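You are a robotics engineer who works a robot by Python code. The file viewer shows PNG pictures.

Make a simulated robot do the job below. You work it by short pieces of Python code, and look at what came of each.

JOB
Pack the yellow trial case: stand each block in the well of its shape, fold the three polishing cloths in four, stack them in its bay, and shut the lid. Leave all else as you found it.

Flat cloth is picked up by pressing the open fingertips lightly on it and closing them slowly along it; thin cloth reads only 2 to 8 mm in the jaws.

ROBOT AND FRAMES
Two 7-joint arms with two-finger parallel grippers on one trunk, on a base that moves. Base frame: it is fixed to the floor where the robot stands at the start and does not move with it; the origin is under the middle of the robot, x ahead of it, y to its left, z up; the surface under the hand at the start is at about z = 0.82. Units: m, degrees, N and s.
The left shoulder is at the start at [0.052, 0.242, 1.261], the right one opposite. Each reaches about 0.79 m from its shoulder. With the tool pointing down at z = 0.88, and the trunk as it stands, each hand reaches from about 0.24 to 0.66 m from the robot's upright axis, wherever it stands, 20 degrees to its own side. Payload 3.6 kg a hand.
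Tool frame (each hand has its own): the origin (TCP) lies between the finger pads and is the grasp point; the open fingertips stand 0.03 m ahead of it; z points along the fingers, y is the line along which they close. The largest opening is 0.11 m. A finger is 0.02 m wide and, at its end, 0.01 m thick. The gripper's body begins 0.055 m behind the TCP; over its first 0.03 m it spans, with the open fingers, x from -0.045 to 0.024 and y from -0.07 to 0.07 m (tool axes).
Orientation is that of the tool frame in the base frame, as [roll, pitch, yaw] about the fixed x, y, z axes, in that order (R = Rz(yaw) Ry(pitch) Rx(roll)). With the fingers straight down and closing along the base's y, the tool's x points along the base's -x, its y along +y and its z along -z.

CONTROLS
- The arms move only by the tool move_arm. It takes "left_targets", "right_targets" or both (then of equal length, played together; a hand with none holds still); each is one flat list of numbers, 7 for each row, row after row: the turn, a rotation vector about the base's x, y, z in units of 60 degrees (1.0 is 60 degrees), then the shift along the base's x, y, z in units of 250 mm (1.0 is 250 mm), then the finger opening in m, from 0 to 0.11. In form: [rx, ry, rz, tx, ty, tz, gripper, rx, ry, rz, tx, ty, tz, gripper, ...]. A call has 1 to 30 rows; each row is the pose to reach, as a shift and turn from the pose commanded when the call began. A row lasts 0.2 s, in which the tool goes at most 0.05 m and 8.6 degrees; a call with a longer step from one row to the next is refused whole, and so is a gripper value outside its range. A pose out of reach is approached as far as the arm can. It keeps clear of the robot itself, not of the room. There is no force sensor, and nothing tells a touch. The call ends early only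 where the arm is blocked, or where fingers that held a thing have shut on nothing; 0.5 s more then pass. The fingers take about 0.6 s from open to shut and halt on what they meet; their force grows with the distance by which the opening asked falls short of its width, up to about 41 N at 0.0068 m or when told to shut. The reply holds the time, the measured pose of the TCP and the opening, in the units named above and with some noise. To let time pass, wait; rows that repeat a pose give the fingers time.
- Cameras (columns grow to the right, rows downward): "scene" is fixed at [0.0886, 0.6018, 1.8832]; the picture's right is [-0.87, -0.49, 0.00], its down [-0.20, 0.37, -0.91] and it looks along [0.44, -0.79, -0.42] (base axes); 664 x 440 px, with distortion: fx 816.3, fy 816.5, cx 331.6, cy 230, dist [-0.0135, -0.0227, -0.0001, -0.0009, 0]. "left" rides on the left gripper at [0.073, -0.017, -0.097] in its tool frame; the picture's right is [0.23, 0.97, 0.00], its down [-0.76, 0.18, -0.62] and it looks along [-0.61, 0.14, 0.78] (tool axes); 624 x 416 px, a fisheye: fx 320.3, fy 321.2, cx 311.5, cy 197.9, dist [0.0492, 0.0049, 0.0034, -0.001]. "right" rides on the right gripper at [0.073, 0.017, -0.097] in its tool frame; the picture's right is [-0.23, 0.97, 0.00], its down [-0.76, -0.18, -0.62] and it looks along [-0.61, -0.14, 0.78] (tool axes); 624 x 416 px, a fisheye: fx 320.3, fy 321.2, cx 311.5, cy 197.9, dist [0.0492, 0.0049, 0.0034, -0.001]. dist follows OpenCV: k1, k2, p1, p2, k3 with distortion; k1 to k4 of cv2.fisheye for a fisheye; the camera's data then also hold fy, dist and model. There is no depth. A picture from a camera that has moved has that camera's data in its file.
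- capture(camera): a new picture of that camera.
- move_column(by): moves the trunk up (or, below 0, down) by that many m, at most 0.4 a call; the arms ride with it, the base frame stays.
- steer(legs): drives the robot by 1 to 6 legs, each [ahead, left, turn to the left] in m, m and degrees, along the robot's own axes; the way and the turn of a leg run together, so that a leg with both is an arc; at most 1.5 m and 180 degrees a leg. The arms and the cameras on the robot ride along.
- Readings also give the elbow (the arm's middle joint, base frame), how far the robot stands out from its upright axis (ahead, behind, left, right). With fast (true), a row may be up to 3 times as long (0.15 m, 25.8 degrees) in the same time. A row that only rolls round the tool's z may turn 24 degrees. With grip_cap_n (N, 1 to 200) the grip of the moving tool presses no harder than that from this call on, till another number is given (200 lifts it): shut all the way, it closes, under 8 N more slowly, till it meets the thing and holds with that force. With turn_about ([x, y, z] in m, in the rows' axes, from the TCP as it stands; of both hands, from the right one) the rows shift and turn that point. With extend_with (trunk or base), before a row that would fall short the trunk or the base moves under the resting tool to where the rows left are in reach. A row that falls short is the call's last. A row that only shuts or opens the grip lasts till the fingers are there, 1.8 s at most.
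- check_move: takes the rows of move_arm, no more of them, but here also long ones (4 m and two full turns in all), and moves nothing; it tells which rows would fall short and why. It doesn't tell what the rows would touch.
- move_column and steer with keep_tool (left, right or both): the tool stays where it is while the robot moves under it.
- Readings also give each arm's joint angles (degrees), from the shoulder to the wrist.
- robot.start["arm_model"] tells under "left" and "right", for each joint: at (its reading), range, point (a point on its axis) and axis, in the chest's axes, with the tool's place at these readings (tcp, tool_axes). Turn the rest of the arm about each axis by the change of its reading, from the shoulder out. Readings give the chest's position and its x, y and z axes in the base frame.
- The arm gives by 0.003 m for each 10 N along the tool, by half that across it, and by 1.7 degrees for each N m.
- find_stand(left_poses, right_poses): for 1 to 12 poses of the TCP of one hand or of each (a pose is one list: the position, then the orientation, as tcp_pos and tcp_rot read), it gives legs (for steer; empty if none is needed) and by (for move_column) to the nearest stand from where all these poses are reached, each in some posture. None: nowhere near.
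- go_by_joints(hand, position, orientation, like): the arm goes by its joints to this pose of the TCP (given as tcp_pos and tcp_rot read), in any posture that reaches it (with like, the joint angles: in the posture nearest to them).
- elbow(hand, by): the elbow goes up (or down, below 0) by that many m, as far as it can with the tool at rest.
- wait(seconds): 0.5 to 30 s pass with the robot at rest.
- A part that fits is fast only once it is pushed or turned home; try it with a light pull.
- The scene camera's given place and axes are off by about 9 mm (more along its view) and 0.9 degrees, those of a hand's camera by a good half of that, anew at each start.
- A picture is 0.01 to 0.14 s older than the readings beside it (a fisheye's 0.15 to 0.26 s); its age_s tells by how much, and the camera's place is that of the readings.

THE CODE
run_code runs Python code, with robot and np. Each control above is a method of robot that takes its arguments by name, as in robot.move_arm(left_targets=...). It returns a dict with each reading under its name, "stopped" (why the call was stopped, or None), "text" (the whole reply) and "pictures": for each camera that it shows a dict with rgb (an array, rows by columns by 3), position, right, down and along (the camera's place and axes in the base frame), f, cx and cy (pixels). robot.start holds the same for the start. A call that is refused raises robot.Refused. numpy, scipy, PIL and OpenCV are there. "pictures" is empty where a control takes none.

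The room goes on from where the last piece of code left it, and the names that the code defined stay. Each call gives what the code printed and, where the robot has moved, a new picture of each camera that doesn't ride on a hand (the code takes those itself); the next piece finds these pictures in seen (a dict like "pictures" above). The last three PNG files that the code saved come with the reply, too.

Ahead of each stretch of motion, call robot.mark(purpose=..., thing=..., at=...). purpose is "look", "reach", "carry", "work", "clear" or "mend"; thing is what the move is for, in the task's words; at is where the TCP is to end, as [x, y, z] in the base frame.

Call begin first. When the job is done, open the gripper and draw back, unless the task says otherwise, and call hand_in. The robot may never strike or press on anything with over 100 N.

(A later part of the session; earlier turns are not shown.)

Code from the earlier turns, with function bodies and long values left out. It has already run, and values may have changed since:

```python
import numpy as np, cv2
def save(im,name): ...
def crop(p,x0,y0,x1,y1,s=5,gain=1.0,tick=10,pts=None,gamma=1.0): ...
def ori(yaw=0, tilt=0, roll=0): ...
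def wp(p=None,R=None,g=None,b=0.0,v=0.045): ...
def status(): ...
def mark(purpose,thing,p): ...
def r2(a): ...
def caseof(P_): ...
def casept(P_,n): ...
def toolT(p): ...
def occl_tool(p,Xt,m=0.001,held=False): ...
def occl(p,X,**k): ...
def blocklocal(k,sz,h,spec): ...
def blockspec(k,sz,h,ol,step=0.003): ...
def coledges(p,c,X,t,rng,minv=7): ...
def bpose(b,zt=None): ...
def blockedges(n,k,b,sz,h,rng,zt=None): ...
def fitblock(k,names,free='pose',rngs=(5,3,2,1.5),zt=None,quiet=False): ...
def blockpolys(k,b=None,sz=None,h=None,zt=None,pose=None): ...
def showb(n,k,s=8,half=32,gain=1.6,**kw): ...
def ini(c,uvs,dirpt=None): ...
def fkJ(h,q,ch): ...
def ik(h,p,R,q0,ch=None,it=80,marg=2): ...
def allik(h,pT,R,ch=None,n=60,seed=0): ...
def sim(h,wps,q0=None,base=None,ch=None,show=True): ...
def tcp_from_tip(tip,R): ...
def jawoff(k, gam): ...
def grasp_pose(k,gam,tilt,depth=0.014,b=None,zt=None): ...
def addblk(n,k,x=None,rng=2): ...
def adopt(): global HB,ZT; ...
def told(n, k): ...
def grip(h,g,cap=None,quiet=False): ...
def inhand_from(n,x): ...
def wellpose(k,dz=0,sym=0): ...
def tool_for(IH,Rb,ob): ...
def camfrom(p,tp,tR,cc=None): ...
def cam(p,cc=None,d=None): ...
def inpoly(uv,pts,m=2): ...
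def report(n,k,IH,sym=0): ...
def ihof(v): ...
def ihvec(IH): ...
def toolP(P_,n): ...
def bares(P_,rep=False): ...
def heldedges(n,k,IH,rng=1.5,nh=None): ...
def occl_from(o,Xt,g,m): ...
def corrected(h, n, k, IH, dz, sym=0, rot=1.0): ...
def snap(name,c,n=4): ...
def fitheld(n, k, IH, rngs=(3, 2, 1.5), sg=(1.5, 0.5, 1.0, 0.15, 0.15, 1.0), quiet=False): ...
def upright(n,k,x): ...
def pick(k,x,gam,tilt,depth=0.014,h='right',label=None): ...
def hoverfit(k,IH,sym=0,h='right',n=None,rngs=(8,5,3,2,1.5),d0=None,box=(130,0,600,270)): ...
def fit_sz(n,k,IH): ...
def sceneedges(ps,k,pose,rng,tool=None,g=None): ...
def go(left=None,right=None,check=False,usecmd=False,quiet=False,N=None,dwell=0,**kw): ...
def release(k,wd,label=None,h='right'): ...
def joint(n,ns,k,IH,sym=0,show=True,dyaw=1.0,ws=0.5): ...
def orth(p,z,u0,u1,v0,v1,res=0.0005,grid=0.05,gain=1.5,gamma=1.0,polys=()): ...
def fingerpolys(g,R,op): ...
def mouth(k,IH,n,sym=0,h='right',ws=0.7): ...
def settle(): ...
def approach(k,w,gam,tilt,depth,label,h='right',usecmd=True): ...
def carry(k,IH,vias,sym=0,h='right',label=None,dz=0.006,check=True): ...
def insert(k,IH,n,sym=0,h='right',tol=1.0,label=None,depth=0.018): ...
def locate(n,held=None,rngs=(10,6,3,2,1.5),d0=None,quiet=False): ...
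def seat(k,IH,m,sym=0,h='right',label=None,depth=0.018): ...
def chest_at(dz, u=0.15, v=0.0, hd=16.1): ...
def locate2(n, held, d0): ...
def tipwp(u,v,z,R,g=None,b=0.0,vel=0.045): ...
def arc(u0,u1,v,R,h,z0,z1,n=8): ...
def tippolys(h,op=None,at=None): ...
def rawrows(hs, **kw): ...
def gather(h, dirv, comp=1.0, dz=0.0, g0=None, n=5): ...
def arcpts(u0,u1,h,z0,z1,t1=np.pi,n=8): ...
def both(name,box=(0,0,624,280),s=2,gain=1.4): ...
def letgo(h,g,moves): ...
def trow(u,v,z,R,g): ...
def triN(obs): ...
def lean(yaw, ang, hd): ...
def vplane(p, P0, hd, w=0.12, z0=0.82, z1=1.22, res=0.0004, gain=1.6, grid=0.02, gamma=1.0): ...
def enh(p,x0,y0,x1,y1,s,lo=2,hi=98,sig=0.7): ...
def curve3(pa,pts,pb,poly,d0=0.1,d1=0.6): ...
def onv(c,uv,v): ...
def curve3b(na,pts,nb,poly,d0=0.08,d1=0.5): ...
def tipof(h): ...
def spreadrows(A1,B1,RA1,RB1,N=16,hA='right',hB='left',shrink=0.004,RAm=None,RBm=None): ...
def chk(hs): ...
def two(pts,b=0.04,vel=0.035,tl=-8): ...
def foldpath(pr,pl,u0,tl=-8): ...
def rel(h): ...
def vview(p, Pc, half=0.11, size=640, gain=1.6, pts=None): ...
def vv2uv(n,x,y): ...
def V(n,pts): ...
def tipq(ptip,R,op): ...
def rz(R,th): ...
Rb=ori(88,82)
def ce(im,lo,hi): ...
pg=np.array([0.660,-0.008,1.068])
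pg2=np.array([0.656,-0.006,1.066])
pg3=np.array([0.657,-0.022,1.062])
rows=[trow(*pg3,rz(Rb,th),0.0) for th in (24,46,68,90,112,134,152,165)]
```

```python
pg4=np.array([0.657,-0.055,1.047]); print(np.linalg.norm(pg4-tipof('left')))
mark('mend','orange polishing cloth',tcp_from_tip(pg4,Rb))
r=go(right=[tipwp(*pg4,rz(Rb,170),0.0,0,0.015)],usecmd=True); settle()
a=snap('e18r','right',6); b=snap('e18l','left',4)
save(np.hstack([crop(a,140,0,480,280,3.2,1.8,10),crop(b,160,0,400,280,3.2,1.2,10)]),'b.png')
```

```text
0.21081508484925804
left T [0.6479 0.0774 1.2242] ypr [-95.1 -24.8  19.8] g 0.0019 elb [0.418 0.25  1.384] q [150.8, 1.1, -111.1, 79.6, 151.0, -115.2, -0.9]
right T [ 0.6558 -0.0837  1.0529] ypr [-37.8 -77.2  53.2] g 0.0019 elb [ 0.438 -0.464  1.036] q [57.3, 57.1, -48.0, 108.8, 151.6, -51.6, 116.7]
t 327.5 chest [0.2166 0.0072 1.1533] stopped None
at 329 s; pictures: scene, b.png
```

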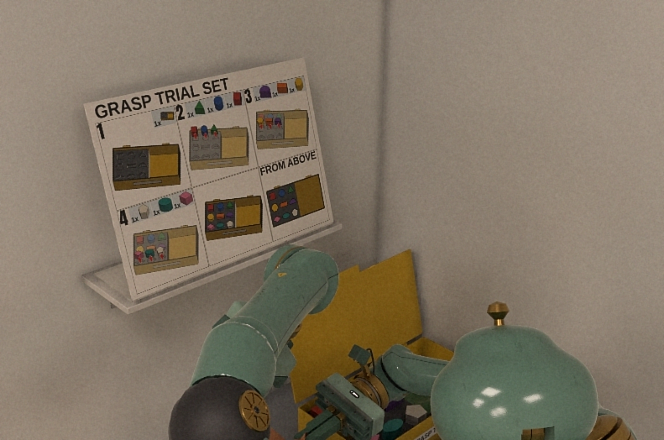

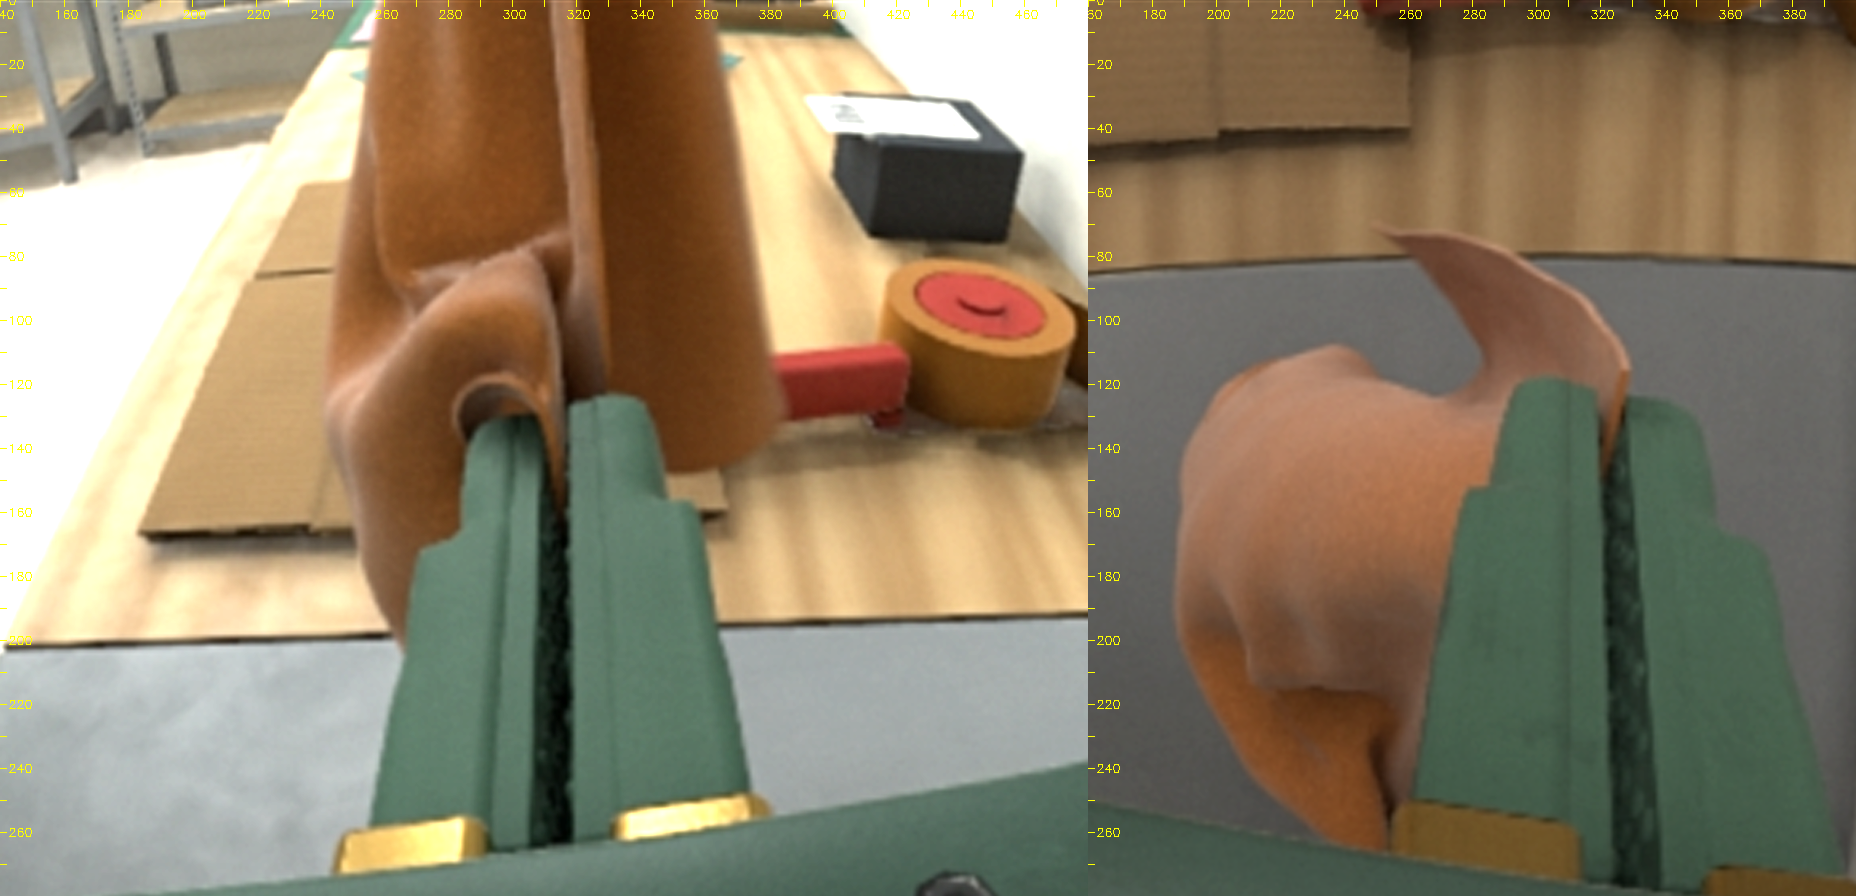

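```python
pg5=np.array([0.657,-0.042,1.056])
rows=[trow(*((pg4+pg5)/2),rz(Rb,164),0.0),trow(*pg5,rz(Rb,156),0.0)]+[trow(*pg5,rz(Rb,th),0.0) for th in (138,116,94,72,50,28,10,0)]
if chk({'right':rows}):
    mark('mend','orange polishing cloth',rows[-1][0])
    r=rawrows({'right':rows}); settle(); status()
    a=snap('e19r','right',6); b=snap('e19l','left',4)
    save(np.hstack([crop(a,140,0,480,280,3.2,2.0,10),crop(b,160,0,400,280,3.2,1.2,10)]),'b.png')
```

```text
every row is in reach
right max step 0.008 22.0
left T [0.6481 0.0782 1.2257] ypr [-95.  -25.   19.9] g 0.0019 elb [0.417 0.25  1.385] q [151.0, 1.2, -111.2, 79.5, 151.1, -115.4, -0.9]
right T [ 0.6556 -0.0711  1.0599] ypr [87.2 81.9  0.7] g 0.0019 elb [ 0.433 -0.373  0.93 ] q [39.6, 31.8, -12.8, 109.9, 128.4, -81.3, -21.3]
t 332.6 chest [0.2167 0.0072 1.1533] stopped None
at 333 s; pictures: scene, b.png
```

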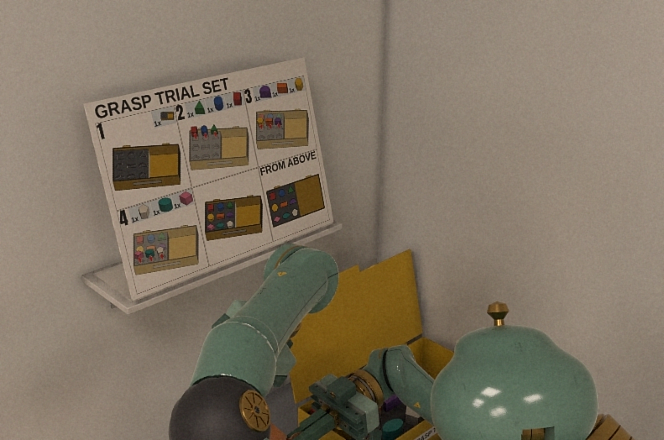

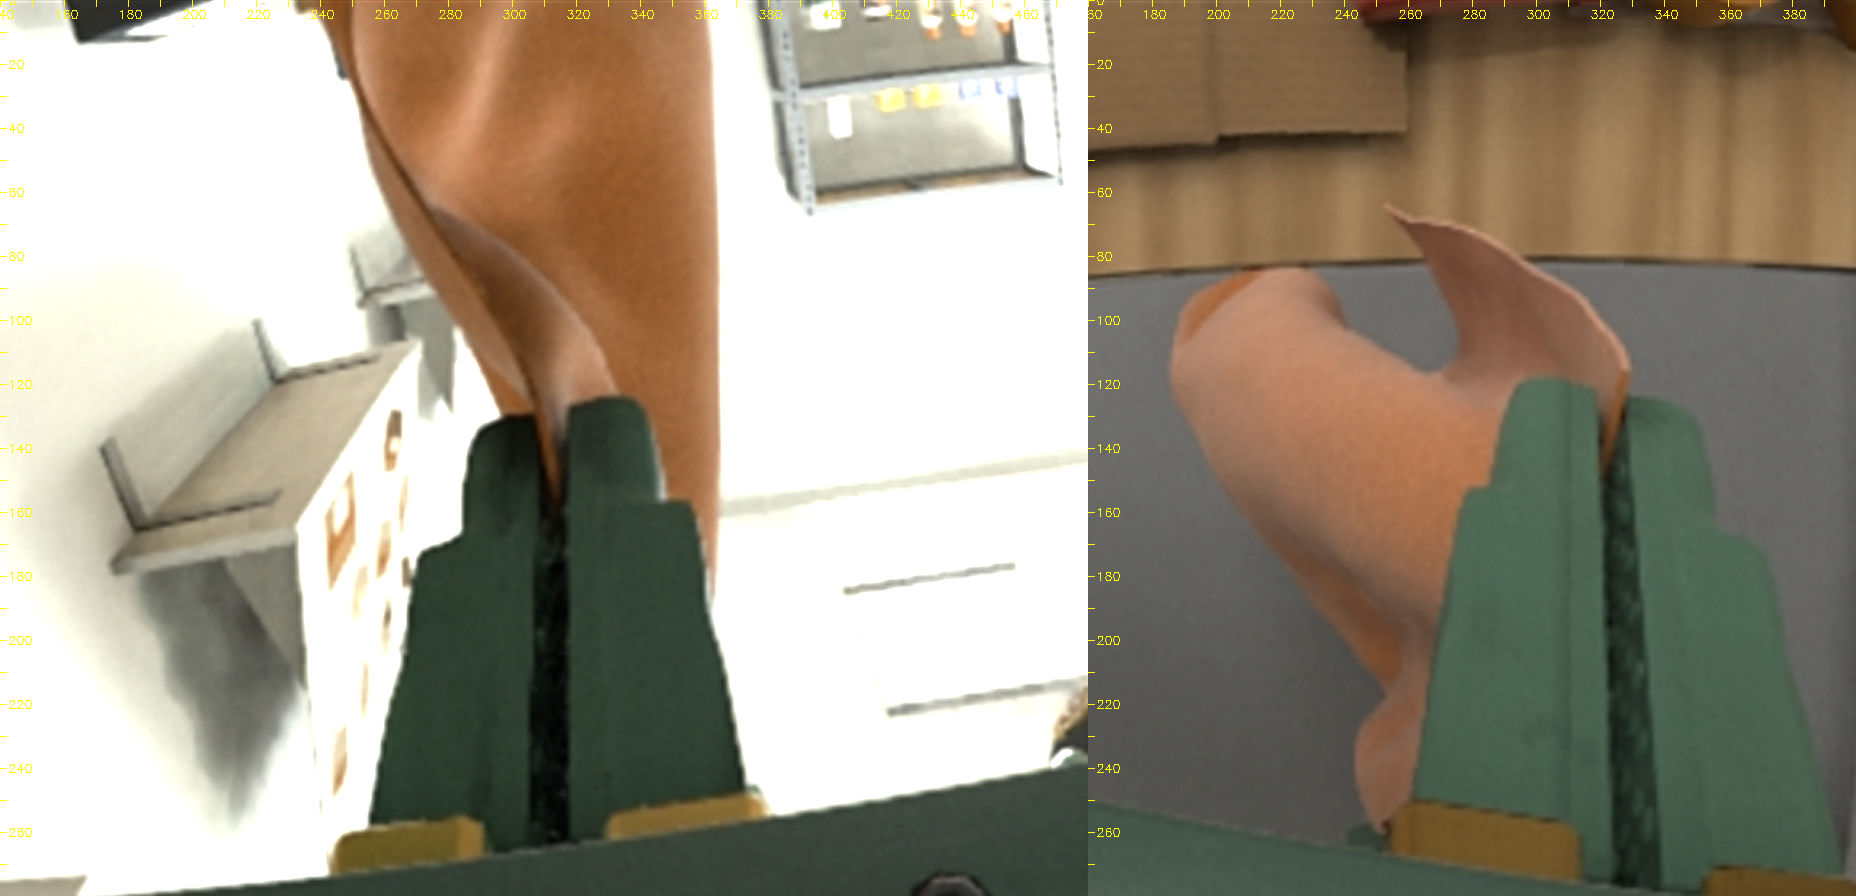

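```python
hs=spreadrows2([0.72,-0.124,1.115],[0.72,0.086,1.115],ori(90,22,-15),ori(-90,-10,15),N=11)
if chk(hs):
    mark('work','orange polishing cloth',hs['right'][-1][0])
    r=rawrows(hs); settle(); status()
    a,b=both('e20',box=(100,0,560,300),s=2)
    s=snap('e20s','scene',6); save(crop(s,205,335,335,440,8,2.0,10),'o.png')
```

```text
every row is in reach
right max step 0.014 6.5
left max step 0.012 1.8
left T [0.7116 0.0805 1.1437] ypr [-90.3  -9.9  14.8] g 0.0019 elb [0.473 0.269 1.32 ] q [135.0, 3.3, -110.1, 70.2, 143.5, -104.6, -4.0]
right T [ 0.7122 -0.135   1.1416] ypr [ 90.2  22.  -15. ] g 0.0019 elb [ 0.528 -0.397  1.144] q [94.7, 42.2, -50.8, 99.2, 130.9, -123.4, 16.5]
t 336.0 chest [0.2168 0.0073 1.1531] stopped None
at 337 s; pictures: scene, b.png, o.png
```

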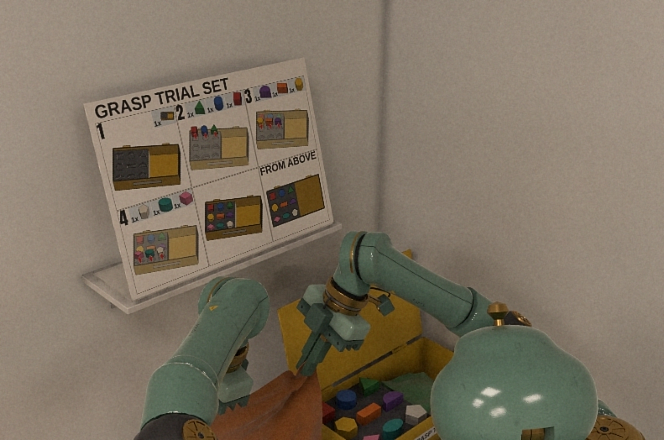

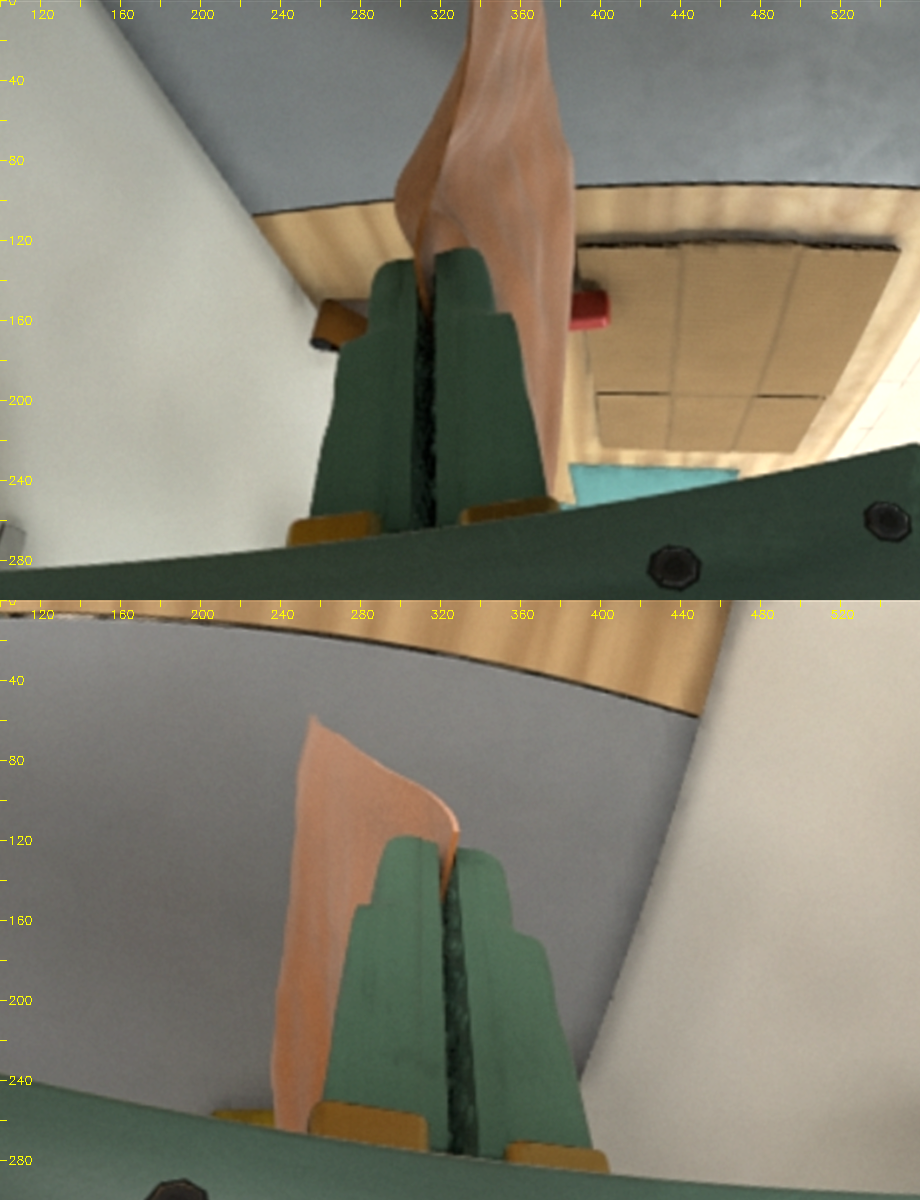

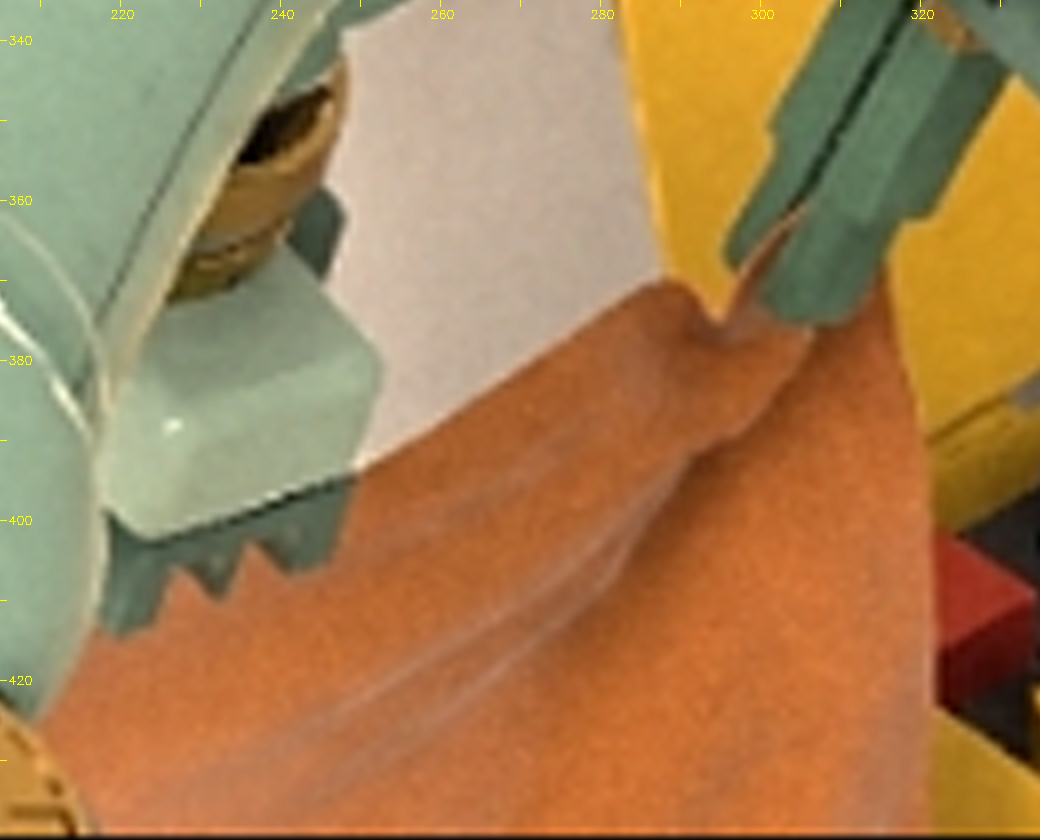

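```python
vr,vl=-0.126,0.087
def two2(pts,b=0.025,vel=0.025):
    R_=[];L_=[]
    for i,(u,z,ro) in enumerate(pts):
        bb=b if i<len(pts)-1 else 0
        R_.append(tipwp(u,vr,z,ori(90,24,-ro),0.0,bb,vel)); L_.append(tipwp(u,vl,z,ori(-90,-10,ro),0.0,bb,vel))
    return dict(right=R_,left=L_)
W=two2([(0.712,1.075,15),(0.662,1.035,14),(0.575,0.96,6),(0.51,0.90,-4)])
sim('right',W['right']); sim('left',W['left'])
if go(**W,check=True):
    mark('work','orange polishing cloth',[0.51,vr-0.012,0.93])
    r=go(**W,usecmd=True); settle()
    a,b=both('e21',box=(0,0,624,300),s=2)
    save(np.hstack([orth(a,0.822,0.45,0.80,-0.2,0.16,0.0005),orth(b,0.822,0.45,0.80,-0.2,0.16,0.0005)]),'o.png')
```

```text
sim err 0.0 q [ 53.  61. -48. 138. 115. -99.  14.] elbow [ 0.419 -0.477  1.036] min v -0.477
sim err 0.0 q [ 124.    8. -119.  114.  131.  -81.   22.] elbow [0.499 0.298 1.262] min v 0.275
14 rows: every row is in reach
left T [0.5111 0.0812 0.9295] ypr [-90.   -9.9  -3.7] g 0.0019 elb [0.498 0.297 1.264] q [124.5, 7.7, -119.2, 114.8, 130.7, -80.2, 22.1]
right T [ 0.5115 -0.1382  0.9275] ypr [90.1 23.8  3.9] g 0.0019 elb [ 0.419 -0.475  1.031] q [51.7, 59.9, -46.5, 138.7, 115.8, -101.2, 15.0]
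t 340.4 chest [0.2173 0.0073 1.1523] stopped None
at 341 s; pictures: scene, b.png, o.png
```

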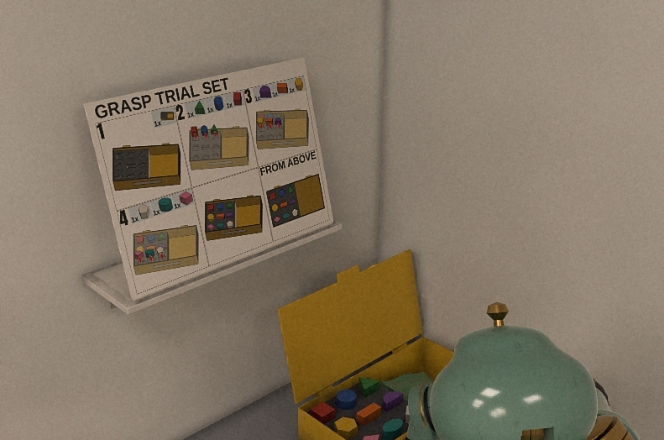

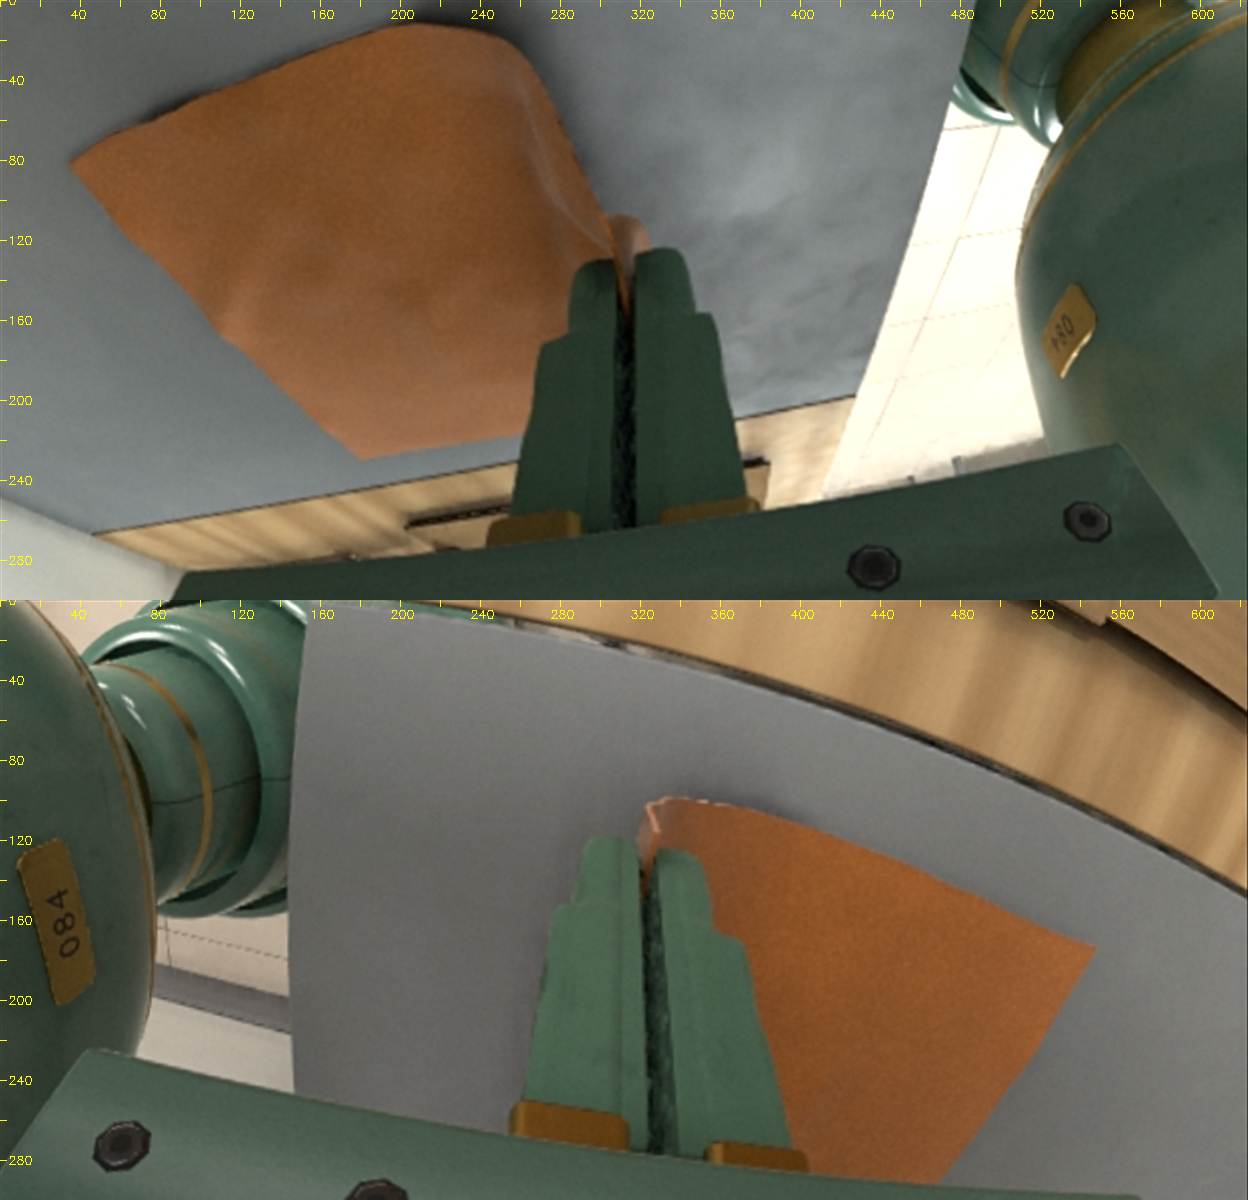

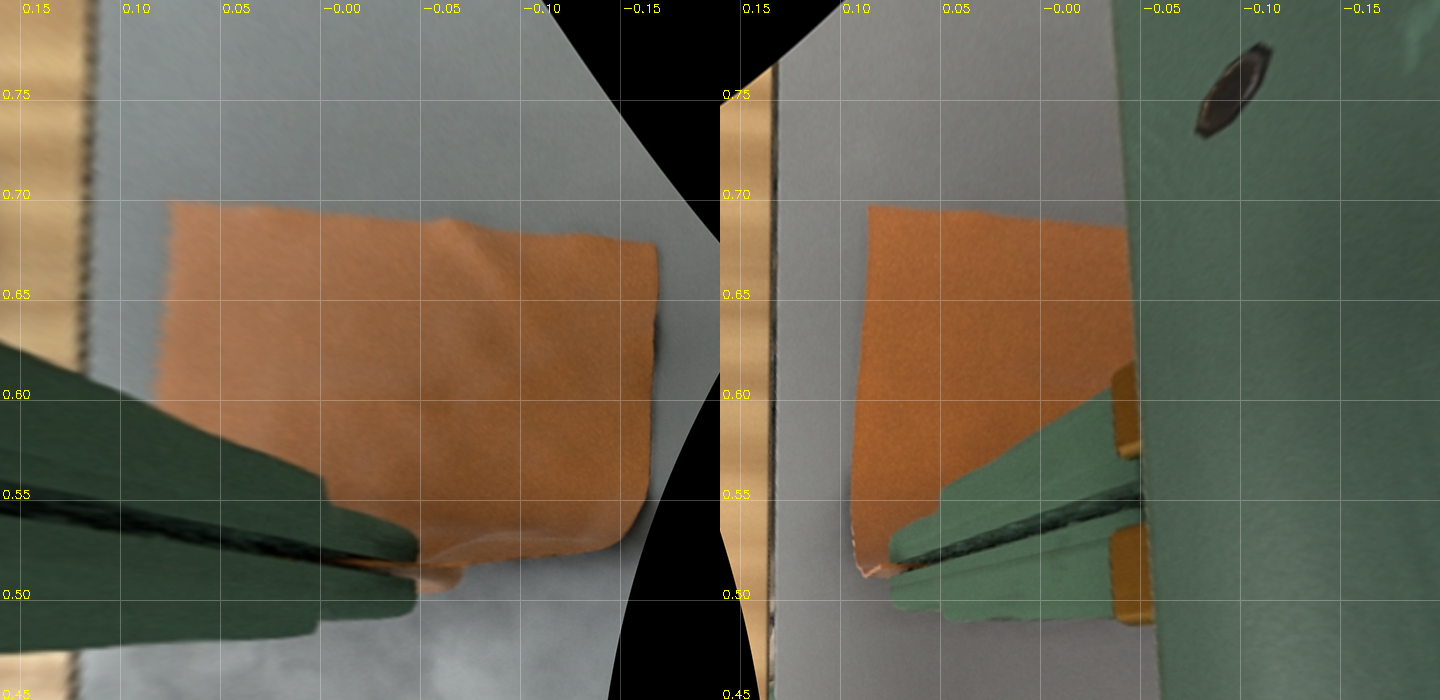

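```python
def foldpath2(pr,pl,u0):
    R_=[];L_=[]
    for k,(f,z,ro,b) in enumerate([(0.33,0.915,-2,0.03),(0.72,0.895,-4,0.025),(0.95,0.855,-6,0.012),(1.0,0.831,-6,0)]):
        vel=0.03 if k<3 else 0.018
        R_.append(tipwp(u0+(pr[0]-u0)*f,vr+(pr[1]-vr)*f,z,ori(90-4*f,24-11*f,-ro),0.0,b,vel)); L_.append(tipwp(u0+(pl[0]-u0)*f,vl+(pl[1]-vl)*f,z,ori(-90-4*f,-10,ro-4*f),0.0,b,vel))
    return dict(right=R_,left=L_)
W=foldpath2((0.663,-0.149),(0.679,0.068),0.51)
if go(**W,check=True):
    mark('work','orange polishing cloth',[0.665,-0.156,0.86])
    r=go(**W,usecmd=True); settle()
    a,b=both('e22',box=(100,0,560,300),s=2.2)
    save(np.hstack([orth(a,0.825,0.50,0.76,-0.2,0.06,0.0004,0.02),orth(b,0.825,0.50,0.76,-0.1,0.16,0.0004,0.02)]),'o.png')
```

```text
9 rows: every row is in reach
left T [0.6829 0.0618 0.8604] ypr [-94.1  -9.9 -10.1] g 0.0019 elb [0.522 0.222 1.139] q [100.6, -6.2, -116.0, 54.4, 137.9, -100.4, -10.9]
right T [ 0.6655 -0.1555  0.8617] ypr [86.  13.1  5.9] g 0.0019 elb [ 0.479 -0.403  1.006] q [60.4, 42.8, -53.2, 99.0, 113.0, -114.1, 2.9]
t 343.3 chest [0.2162 0.0075 1.1536] stopped None
at 344 s; pictures: scene, b.png, o.png
```

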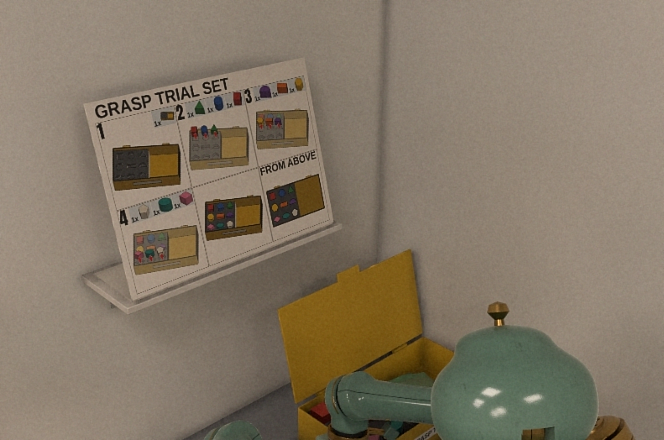

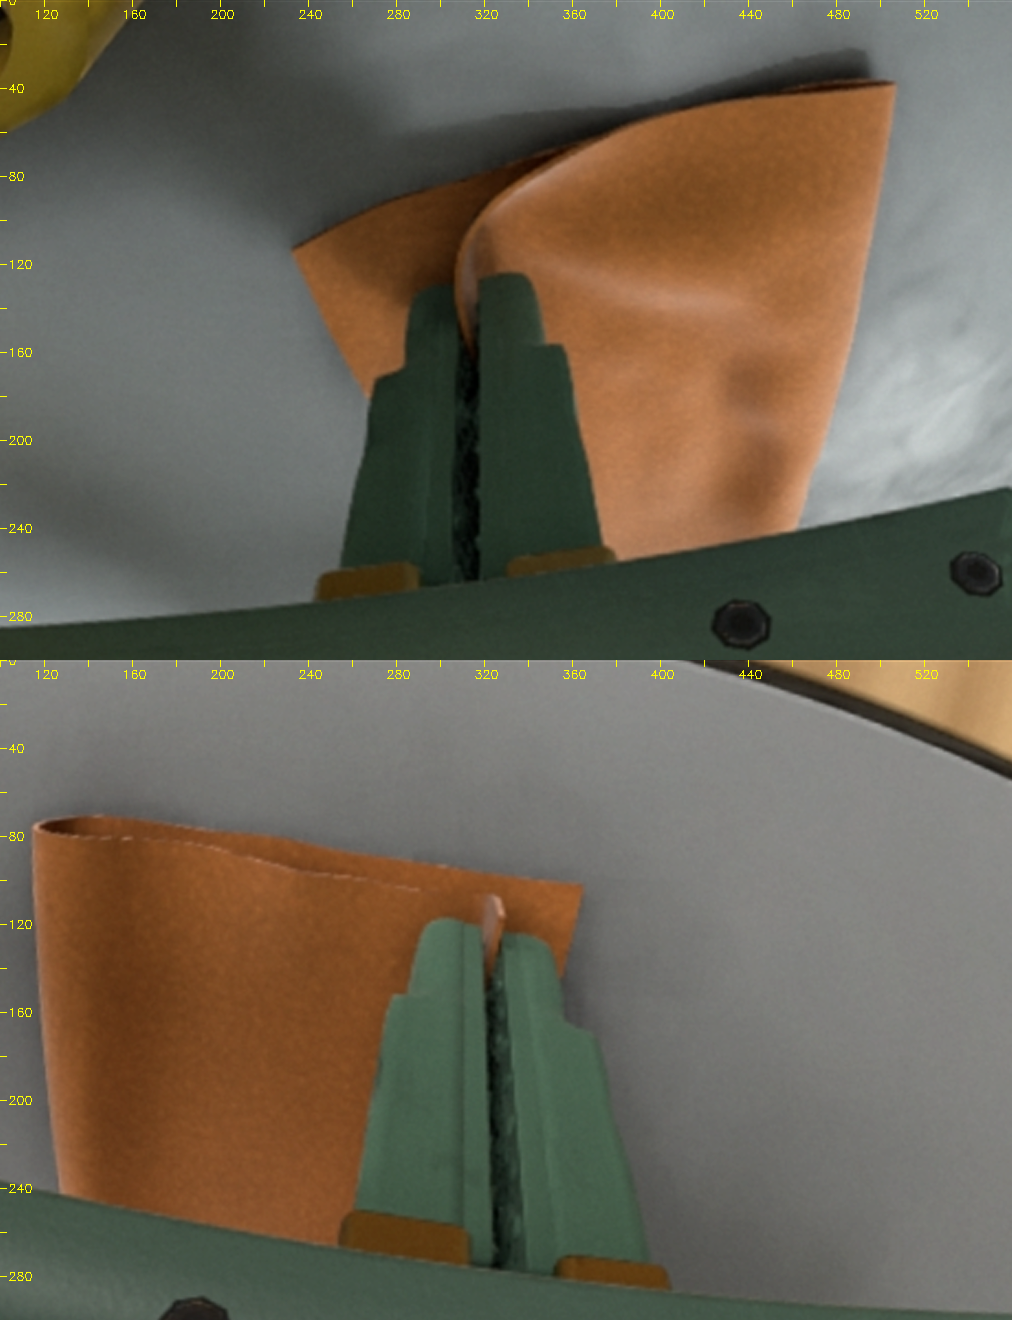

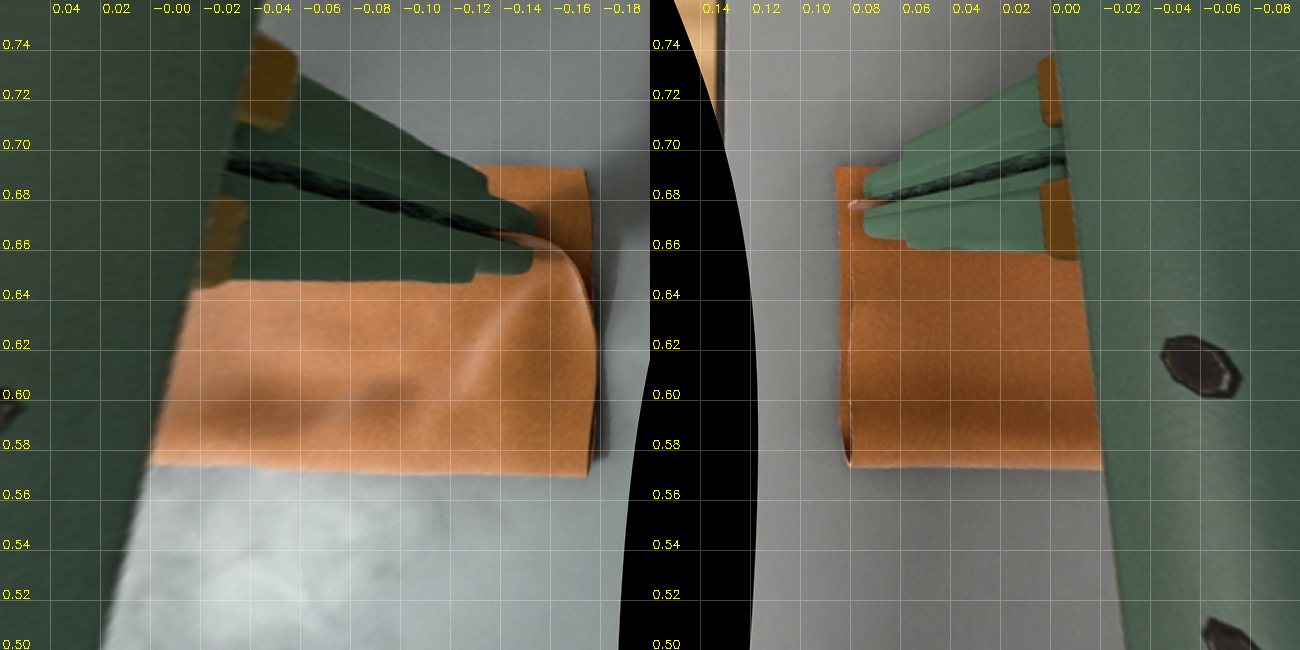

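```python
mark('clear','orange polishing cloth',[0.70,-0.155,0.89])
pr=tipof('right'); rr=[]
for dp,t_,g in [([0.004,0,0.002],11,0.022),([0.010,-0.001,0.002],8,0.024),([0.024,-0.004,0.002],5,0.024),([0.038,-0.006,0.005],4,0.024),([0.046,-0.006,0.022],3,0.024)]:
    rr.append(trow(*(pr+dp),ori(86,t_,6),g))
r=rawrows({'right':rr,'left':rel('left')})
mark('reach','orange polishing cloth',[0.632,-0.158,0.92])
r=go(right=[tipwp(0.685,-0.15,0.895,ori(65,0,3),0.03,0.02),tipwp(0.632,-0.158,0.885,ori(0,0,2),0.040)],
     left=[tipwp(0.70,0.08,0.92,ori(-90,0,0),0.04,0.04),wp([0.55,0.27,1.05],ori(-82),0.05)],usecmd=True)
settle()
a,b=both('e23',box=(0,0,624,300),s=2)
save(np.hstack([orth(a,0.825,0.50,0.76,-0.22,0.10,0.0004,0.02,polys=tippolys('right')),orth(b,0.825,0.50,0.76,-0.1,0.16,0.0004,0.02)]),'o.png')
```

```text
left T [0.5489 0.2694 1.0503] ypr [-82.1   0.1  -0.1] g 0.0505 elb [0.372 0.5   1.248] q [130.4, 52.6, -108.1, 120.1, 141.7, -104.7, 8.8]
right T [ 0.6319 -0.1589  0.915 ] ypr [-0.2 -0.1  1.8] g 0.0399 elb [ 0.502 -0.424  1.093] q [84.3, 49.1, -78.5, 113.5, 117.4, -112.0, 105.9]
t 348.4 chest [0.2165 0.0075 1.1533] stopped None
at 349 s; pictures: scene, b.png, o.png
```

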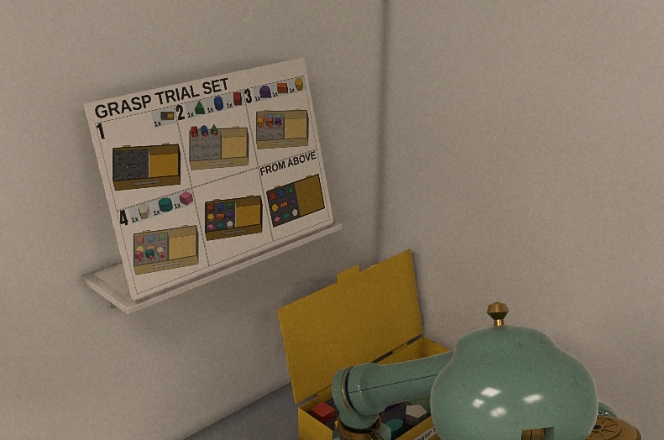

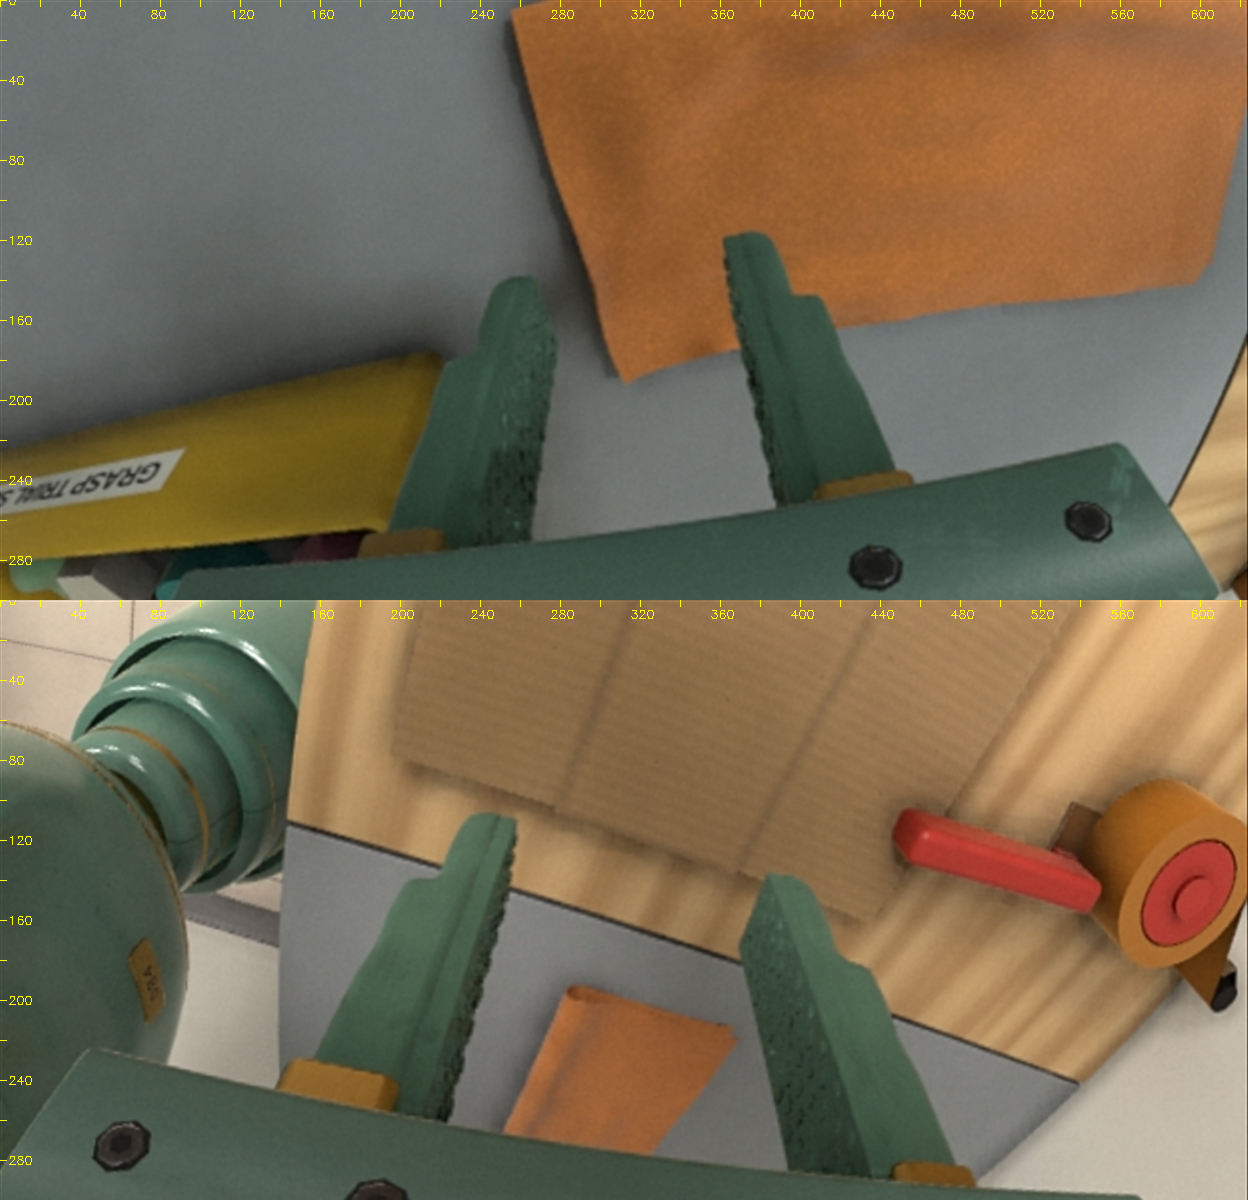

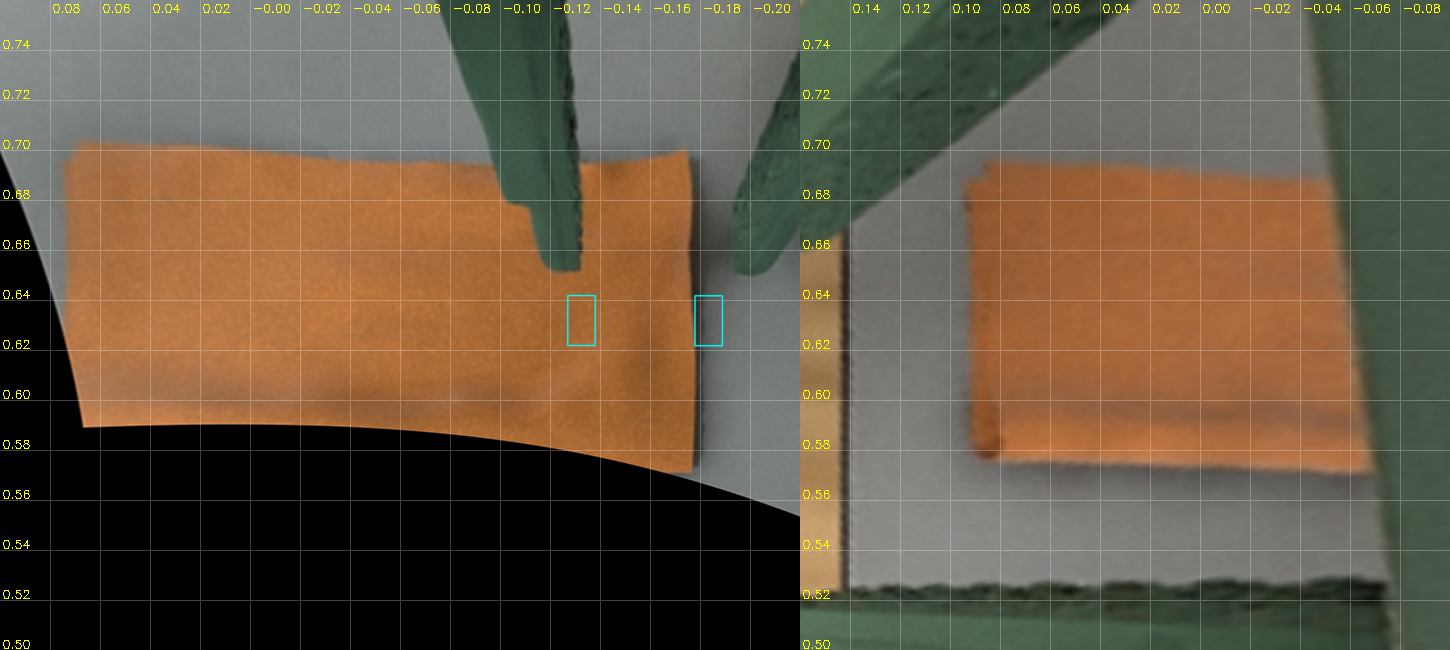

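```python
Rg=ori(-0.5,6,4)
mark('reach','orange polishing cloth',[0.63,-0.165,0.85])
r=go(right=[tipwp(0.633,-0.163,0.845,Rg,0.039,0.01),tipwp(0.633,-0.163,0.8192,Rg,0.039,0,0.02)],usecmd=True)
a0=snap('e24r','right',2)
mark('work','orange polishing cloth',[0.63,-0.148,0.85])
r=rawrows({'right':gather('right',[0.009,1,0],comp=1.0)},grip_cap_n=20); status()
a=snap('e25r','right',4)
save(np.hstack([crop(a0,200,20,440,220,3.3,1.4,10),crop(a,200,20,440,220,3.3,1.4,10)]),'b.png')
```

```text
left T [0.548  0.2696 1.0504] ypr [-82.1   0.2  -0.1] g 0.0505 elb [0.373 0.499 1.248] q [130.4, 52.5, -108.2, 120.0, 141.6, -104.7, 8.7]
right T [ 0.6301 -0.1643  0.8527] ypr [-0.2  5.7  3.7] g 0.0399 elb [ 0.478 -0.434  1.051] q [71.3, 51.1, -75.4, 115.4, 98.0, -101.8, 99.9]
t 350.0 chest [0.2156 0.0079 1.1537] stopped None
left T [0.5484 0.2695 1.0502] ypr [-82.1   0.1  -0.1] g 0.0505 elb [0.373 0.499 1.248] q [130.4, 52.5, -108.2, 120.0, 141.7, -104.7, 8.8]
right T [ 0.6297 -0.1478  0.8523] ypr [-0.4  6.1  4. ] g 0.0034 elb [ 0.486 -0.423  1.047] q [71.8, 48.6, -76.0, 115.2, 97.4, -102.4, 102.5]
t 351.7 chest [0.216  0.0077 1.1535] stopped None
at 352 s; pictures: scene, b.png
```

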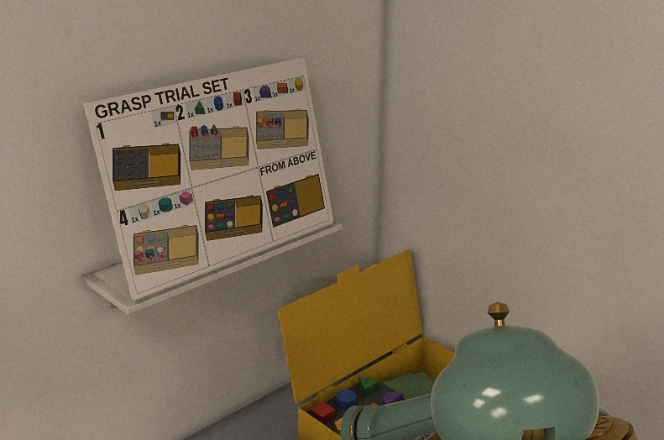

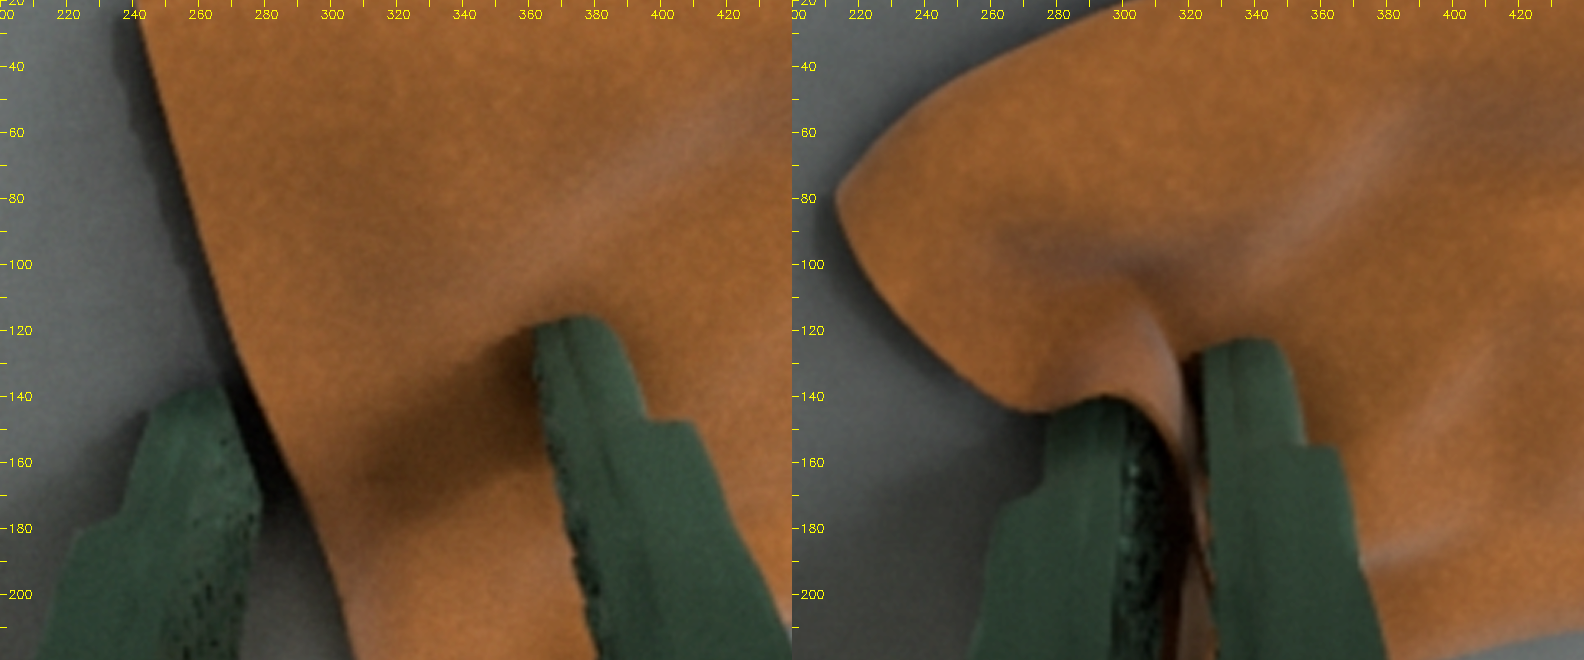

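```python
mark('work','orange polishing cloth',[0.638,0.06,0.865])
r=go(right=[tipwp(0.633,-0.141,0.85,ori(-1,4,2),0.0,0.01,0.03),tipwp(0.634,-0.115,0.89,ori(-1,0,0),0.0,0,0.03)],usecmd=True)
a,b=both('e26',box=(100,0,624,300),s=2)
save(np.hstack([orth(a,0.824,0.52,0.76,-0.12,0.16,0.0004,0.02),orth(b,0.824,0.52,0.76,-0.1,0.16,0.0004,0.02)]),'o.png')
```

```text
left T [0.5488 0.2693 1.0503] ypr [-82.1   0.1  -0.1] g 0.0505 elb [0.373 0.499 1.248] q [130.4, 52.5, -108.2, 120.0, 141.7, -104.7, 8.8]
right T [ 0.6336 -0.1154  0.9207] ypr [-0.8 -0.  -0.1] g 0.0023 elb [ 0.528 -0.385  1.095] q [86.9, 40.6, -80.5, 110.2, 119.1, -115.5, 113.8]
t 353.0 chest [0.2168 0.0074 1.1533] stopped None
at 353 s; pictures: scene, b.png, o.png
```

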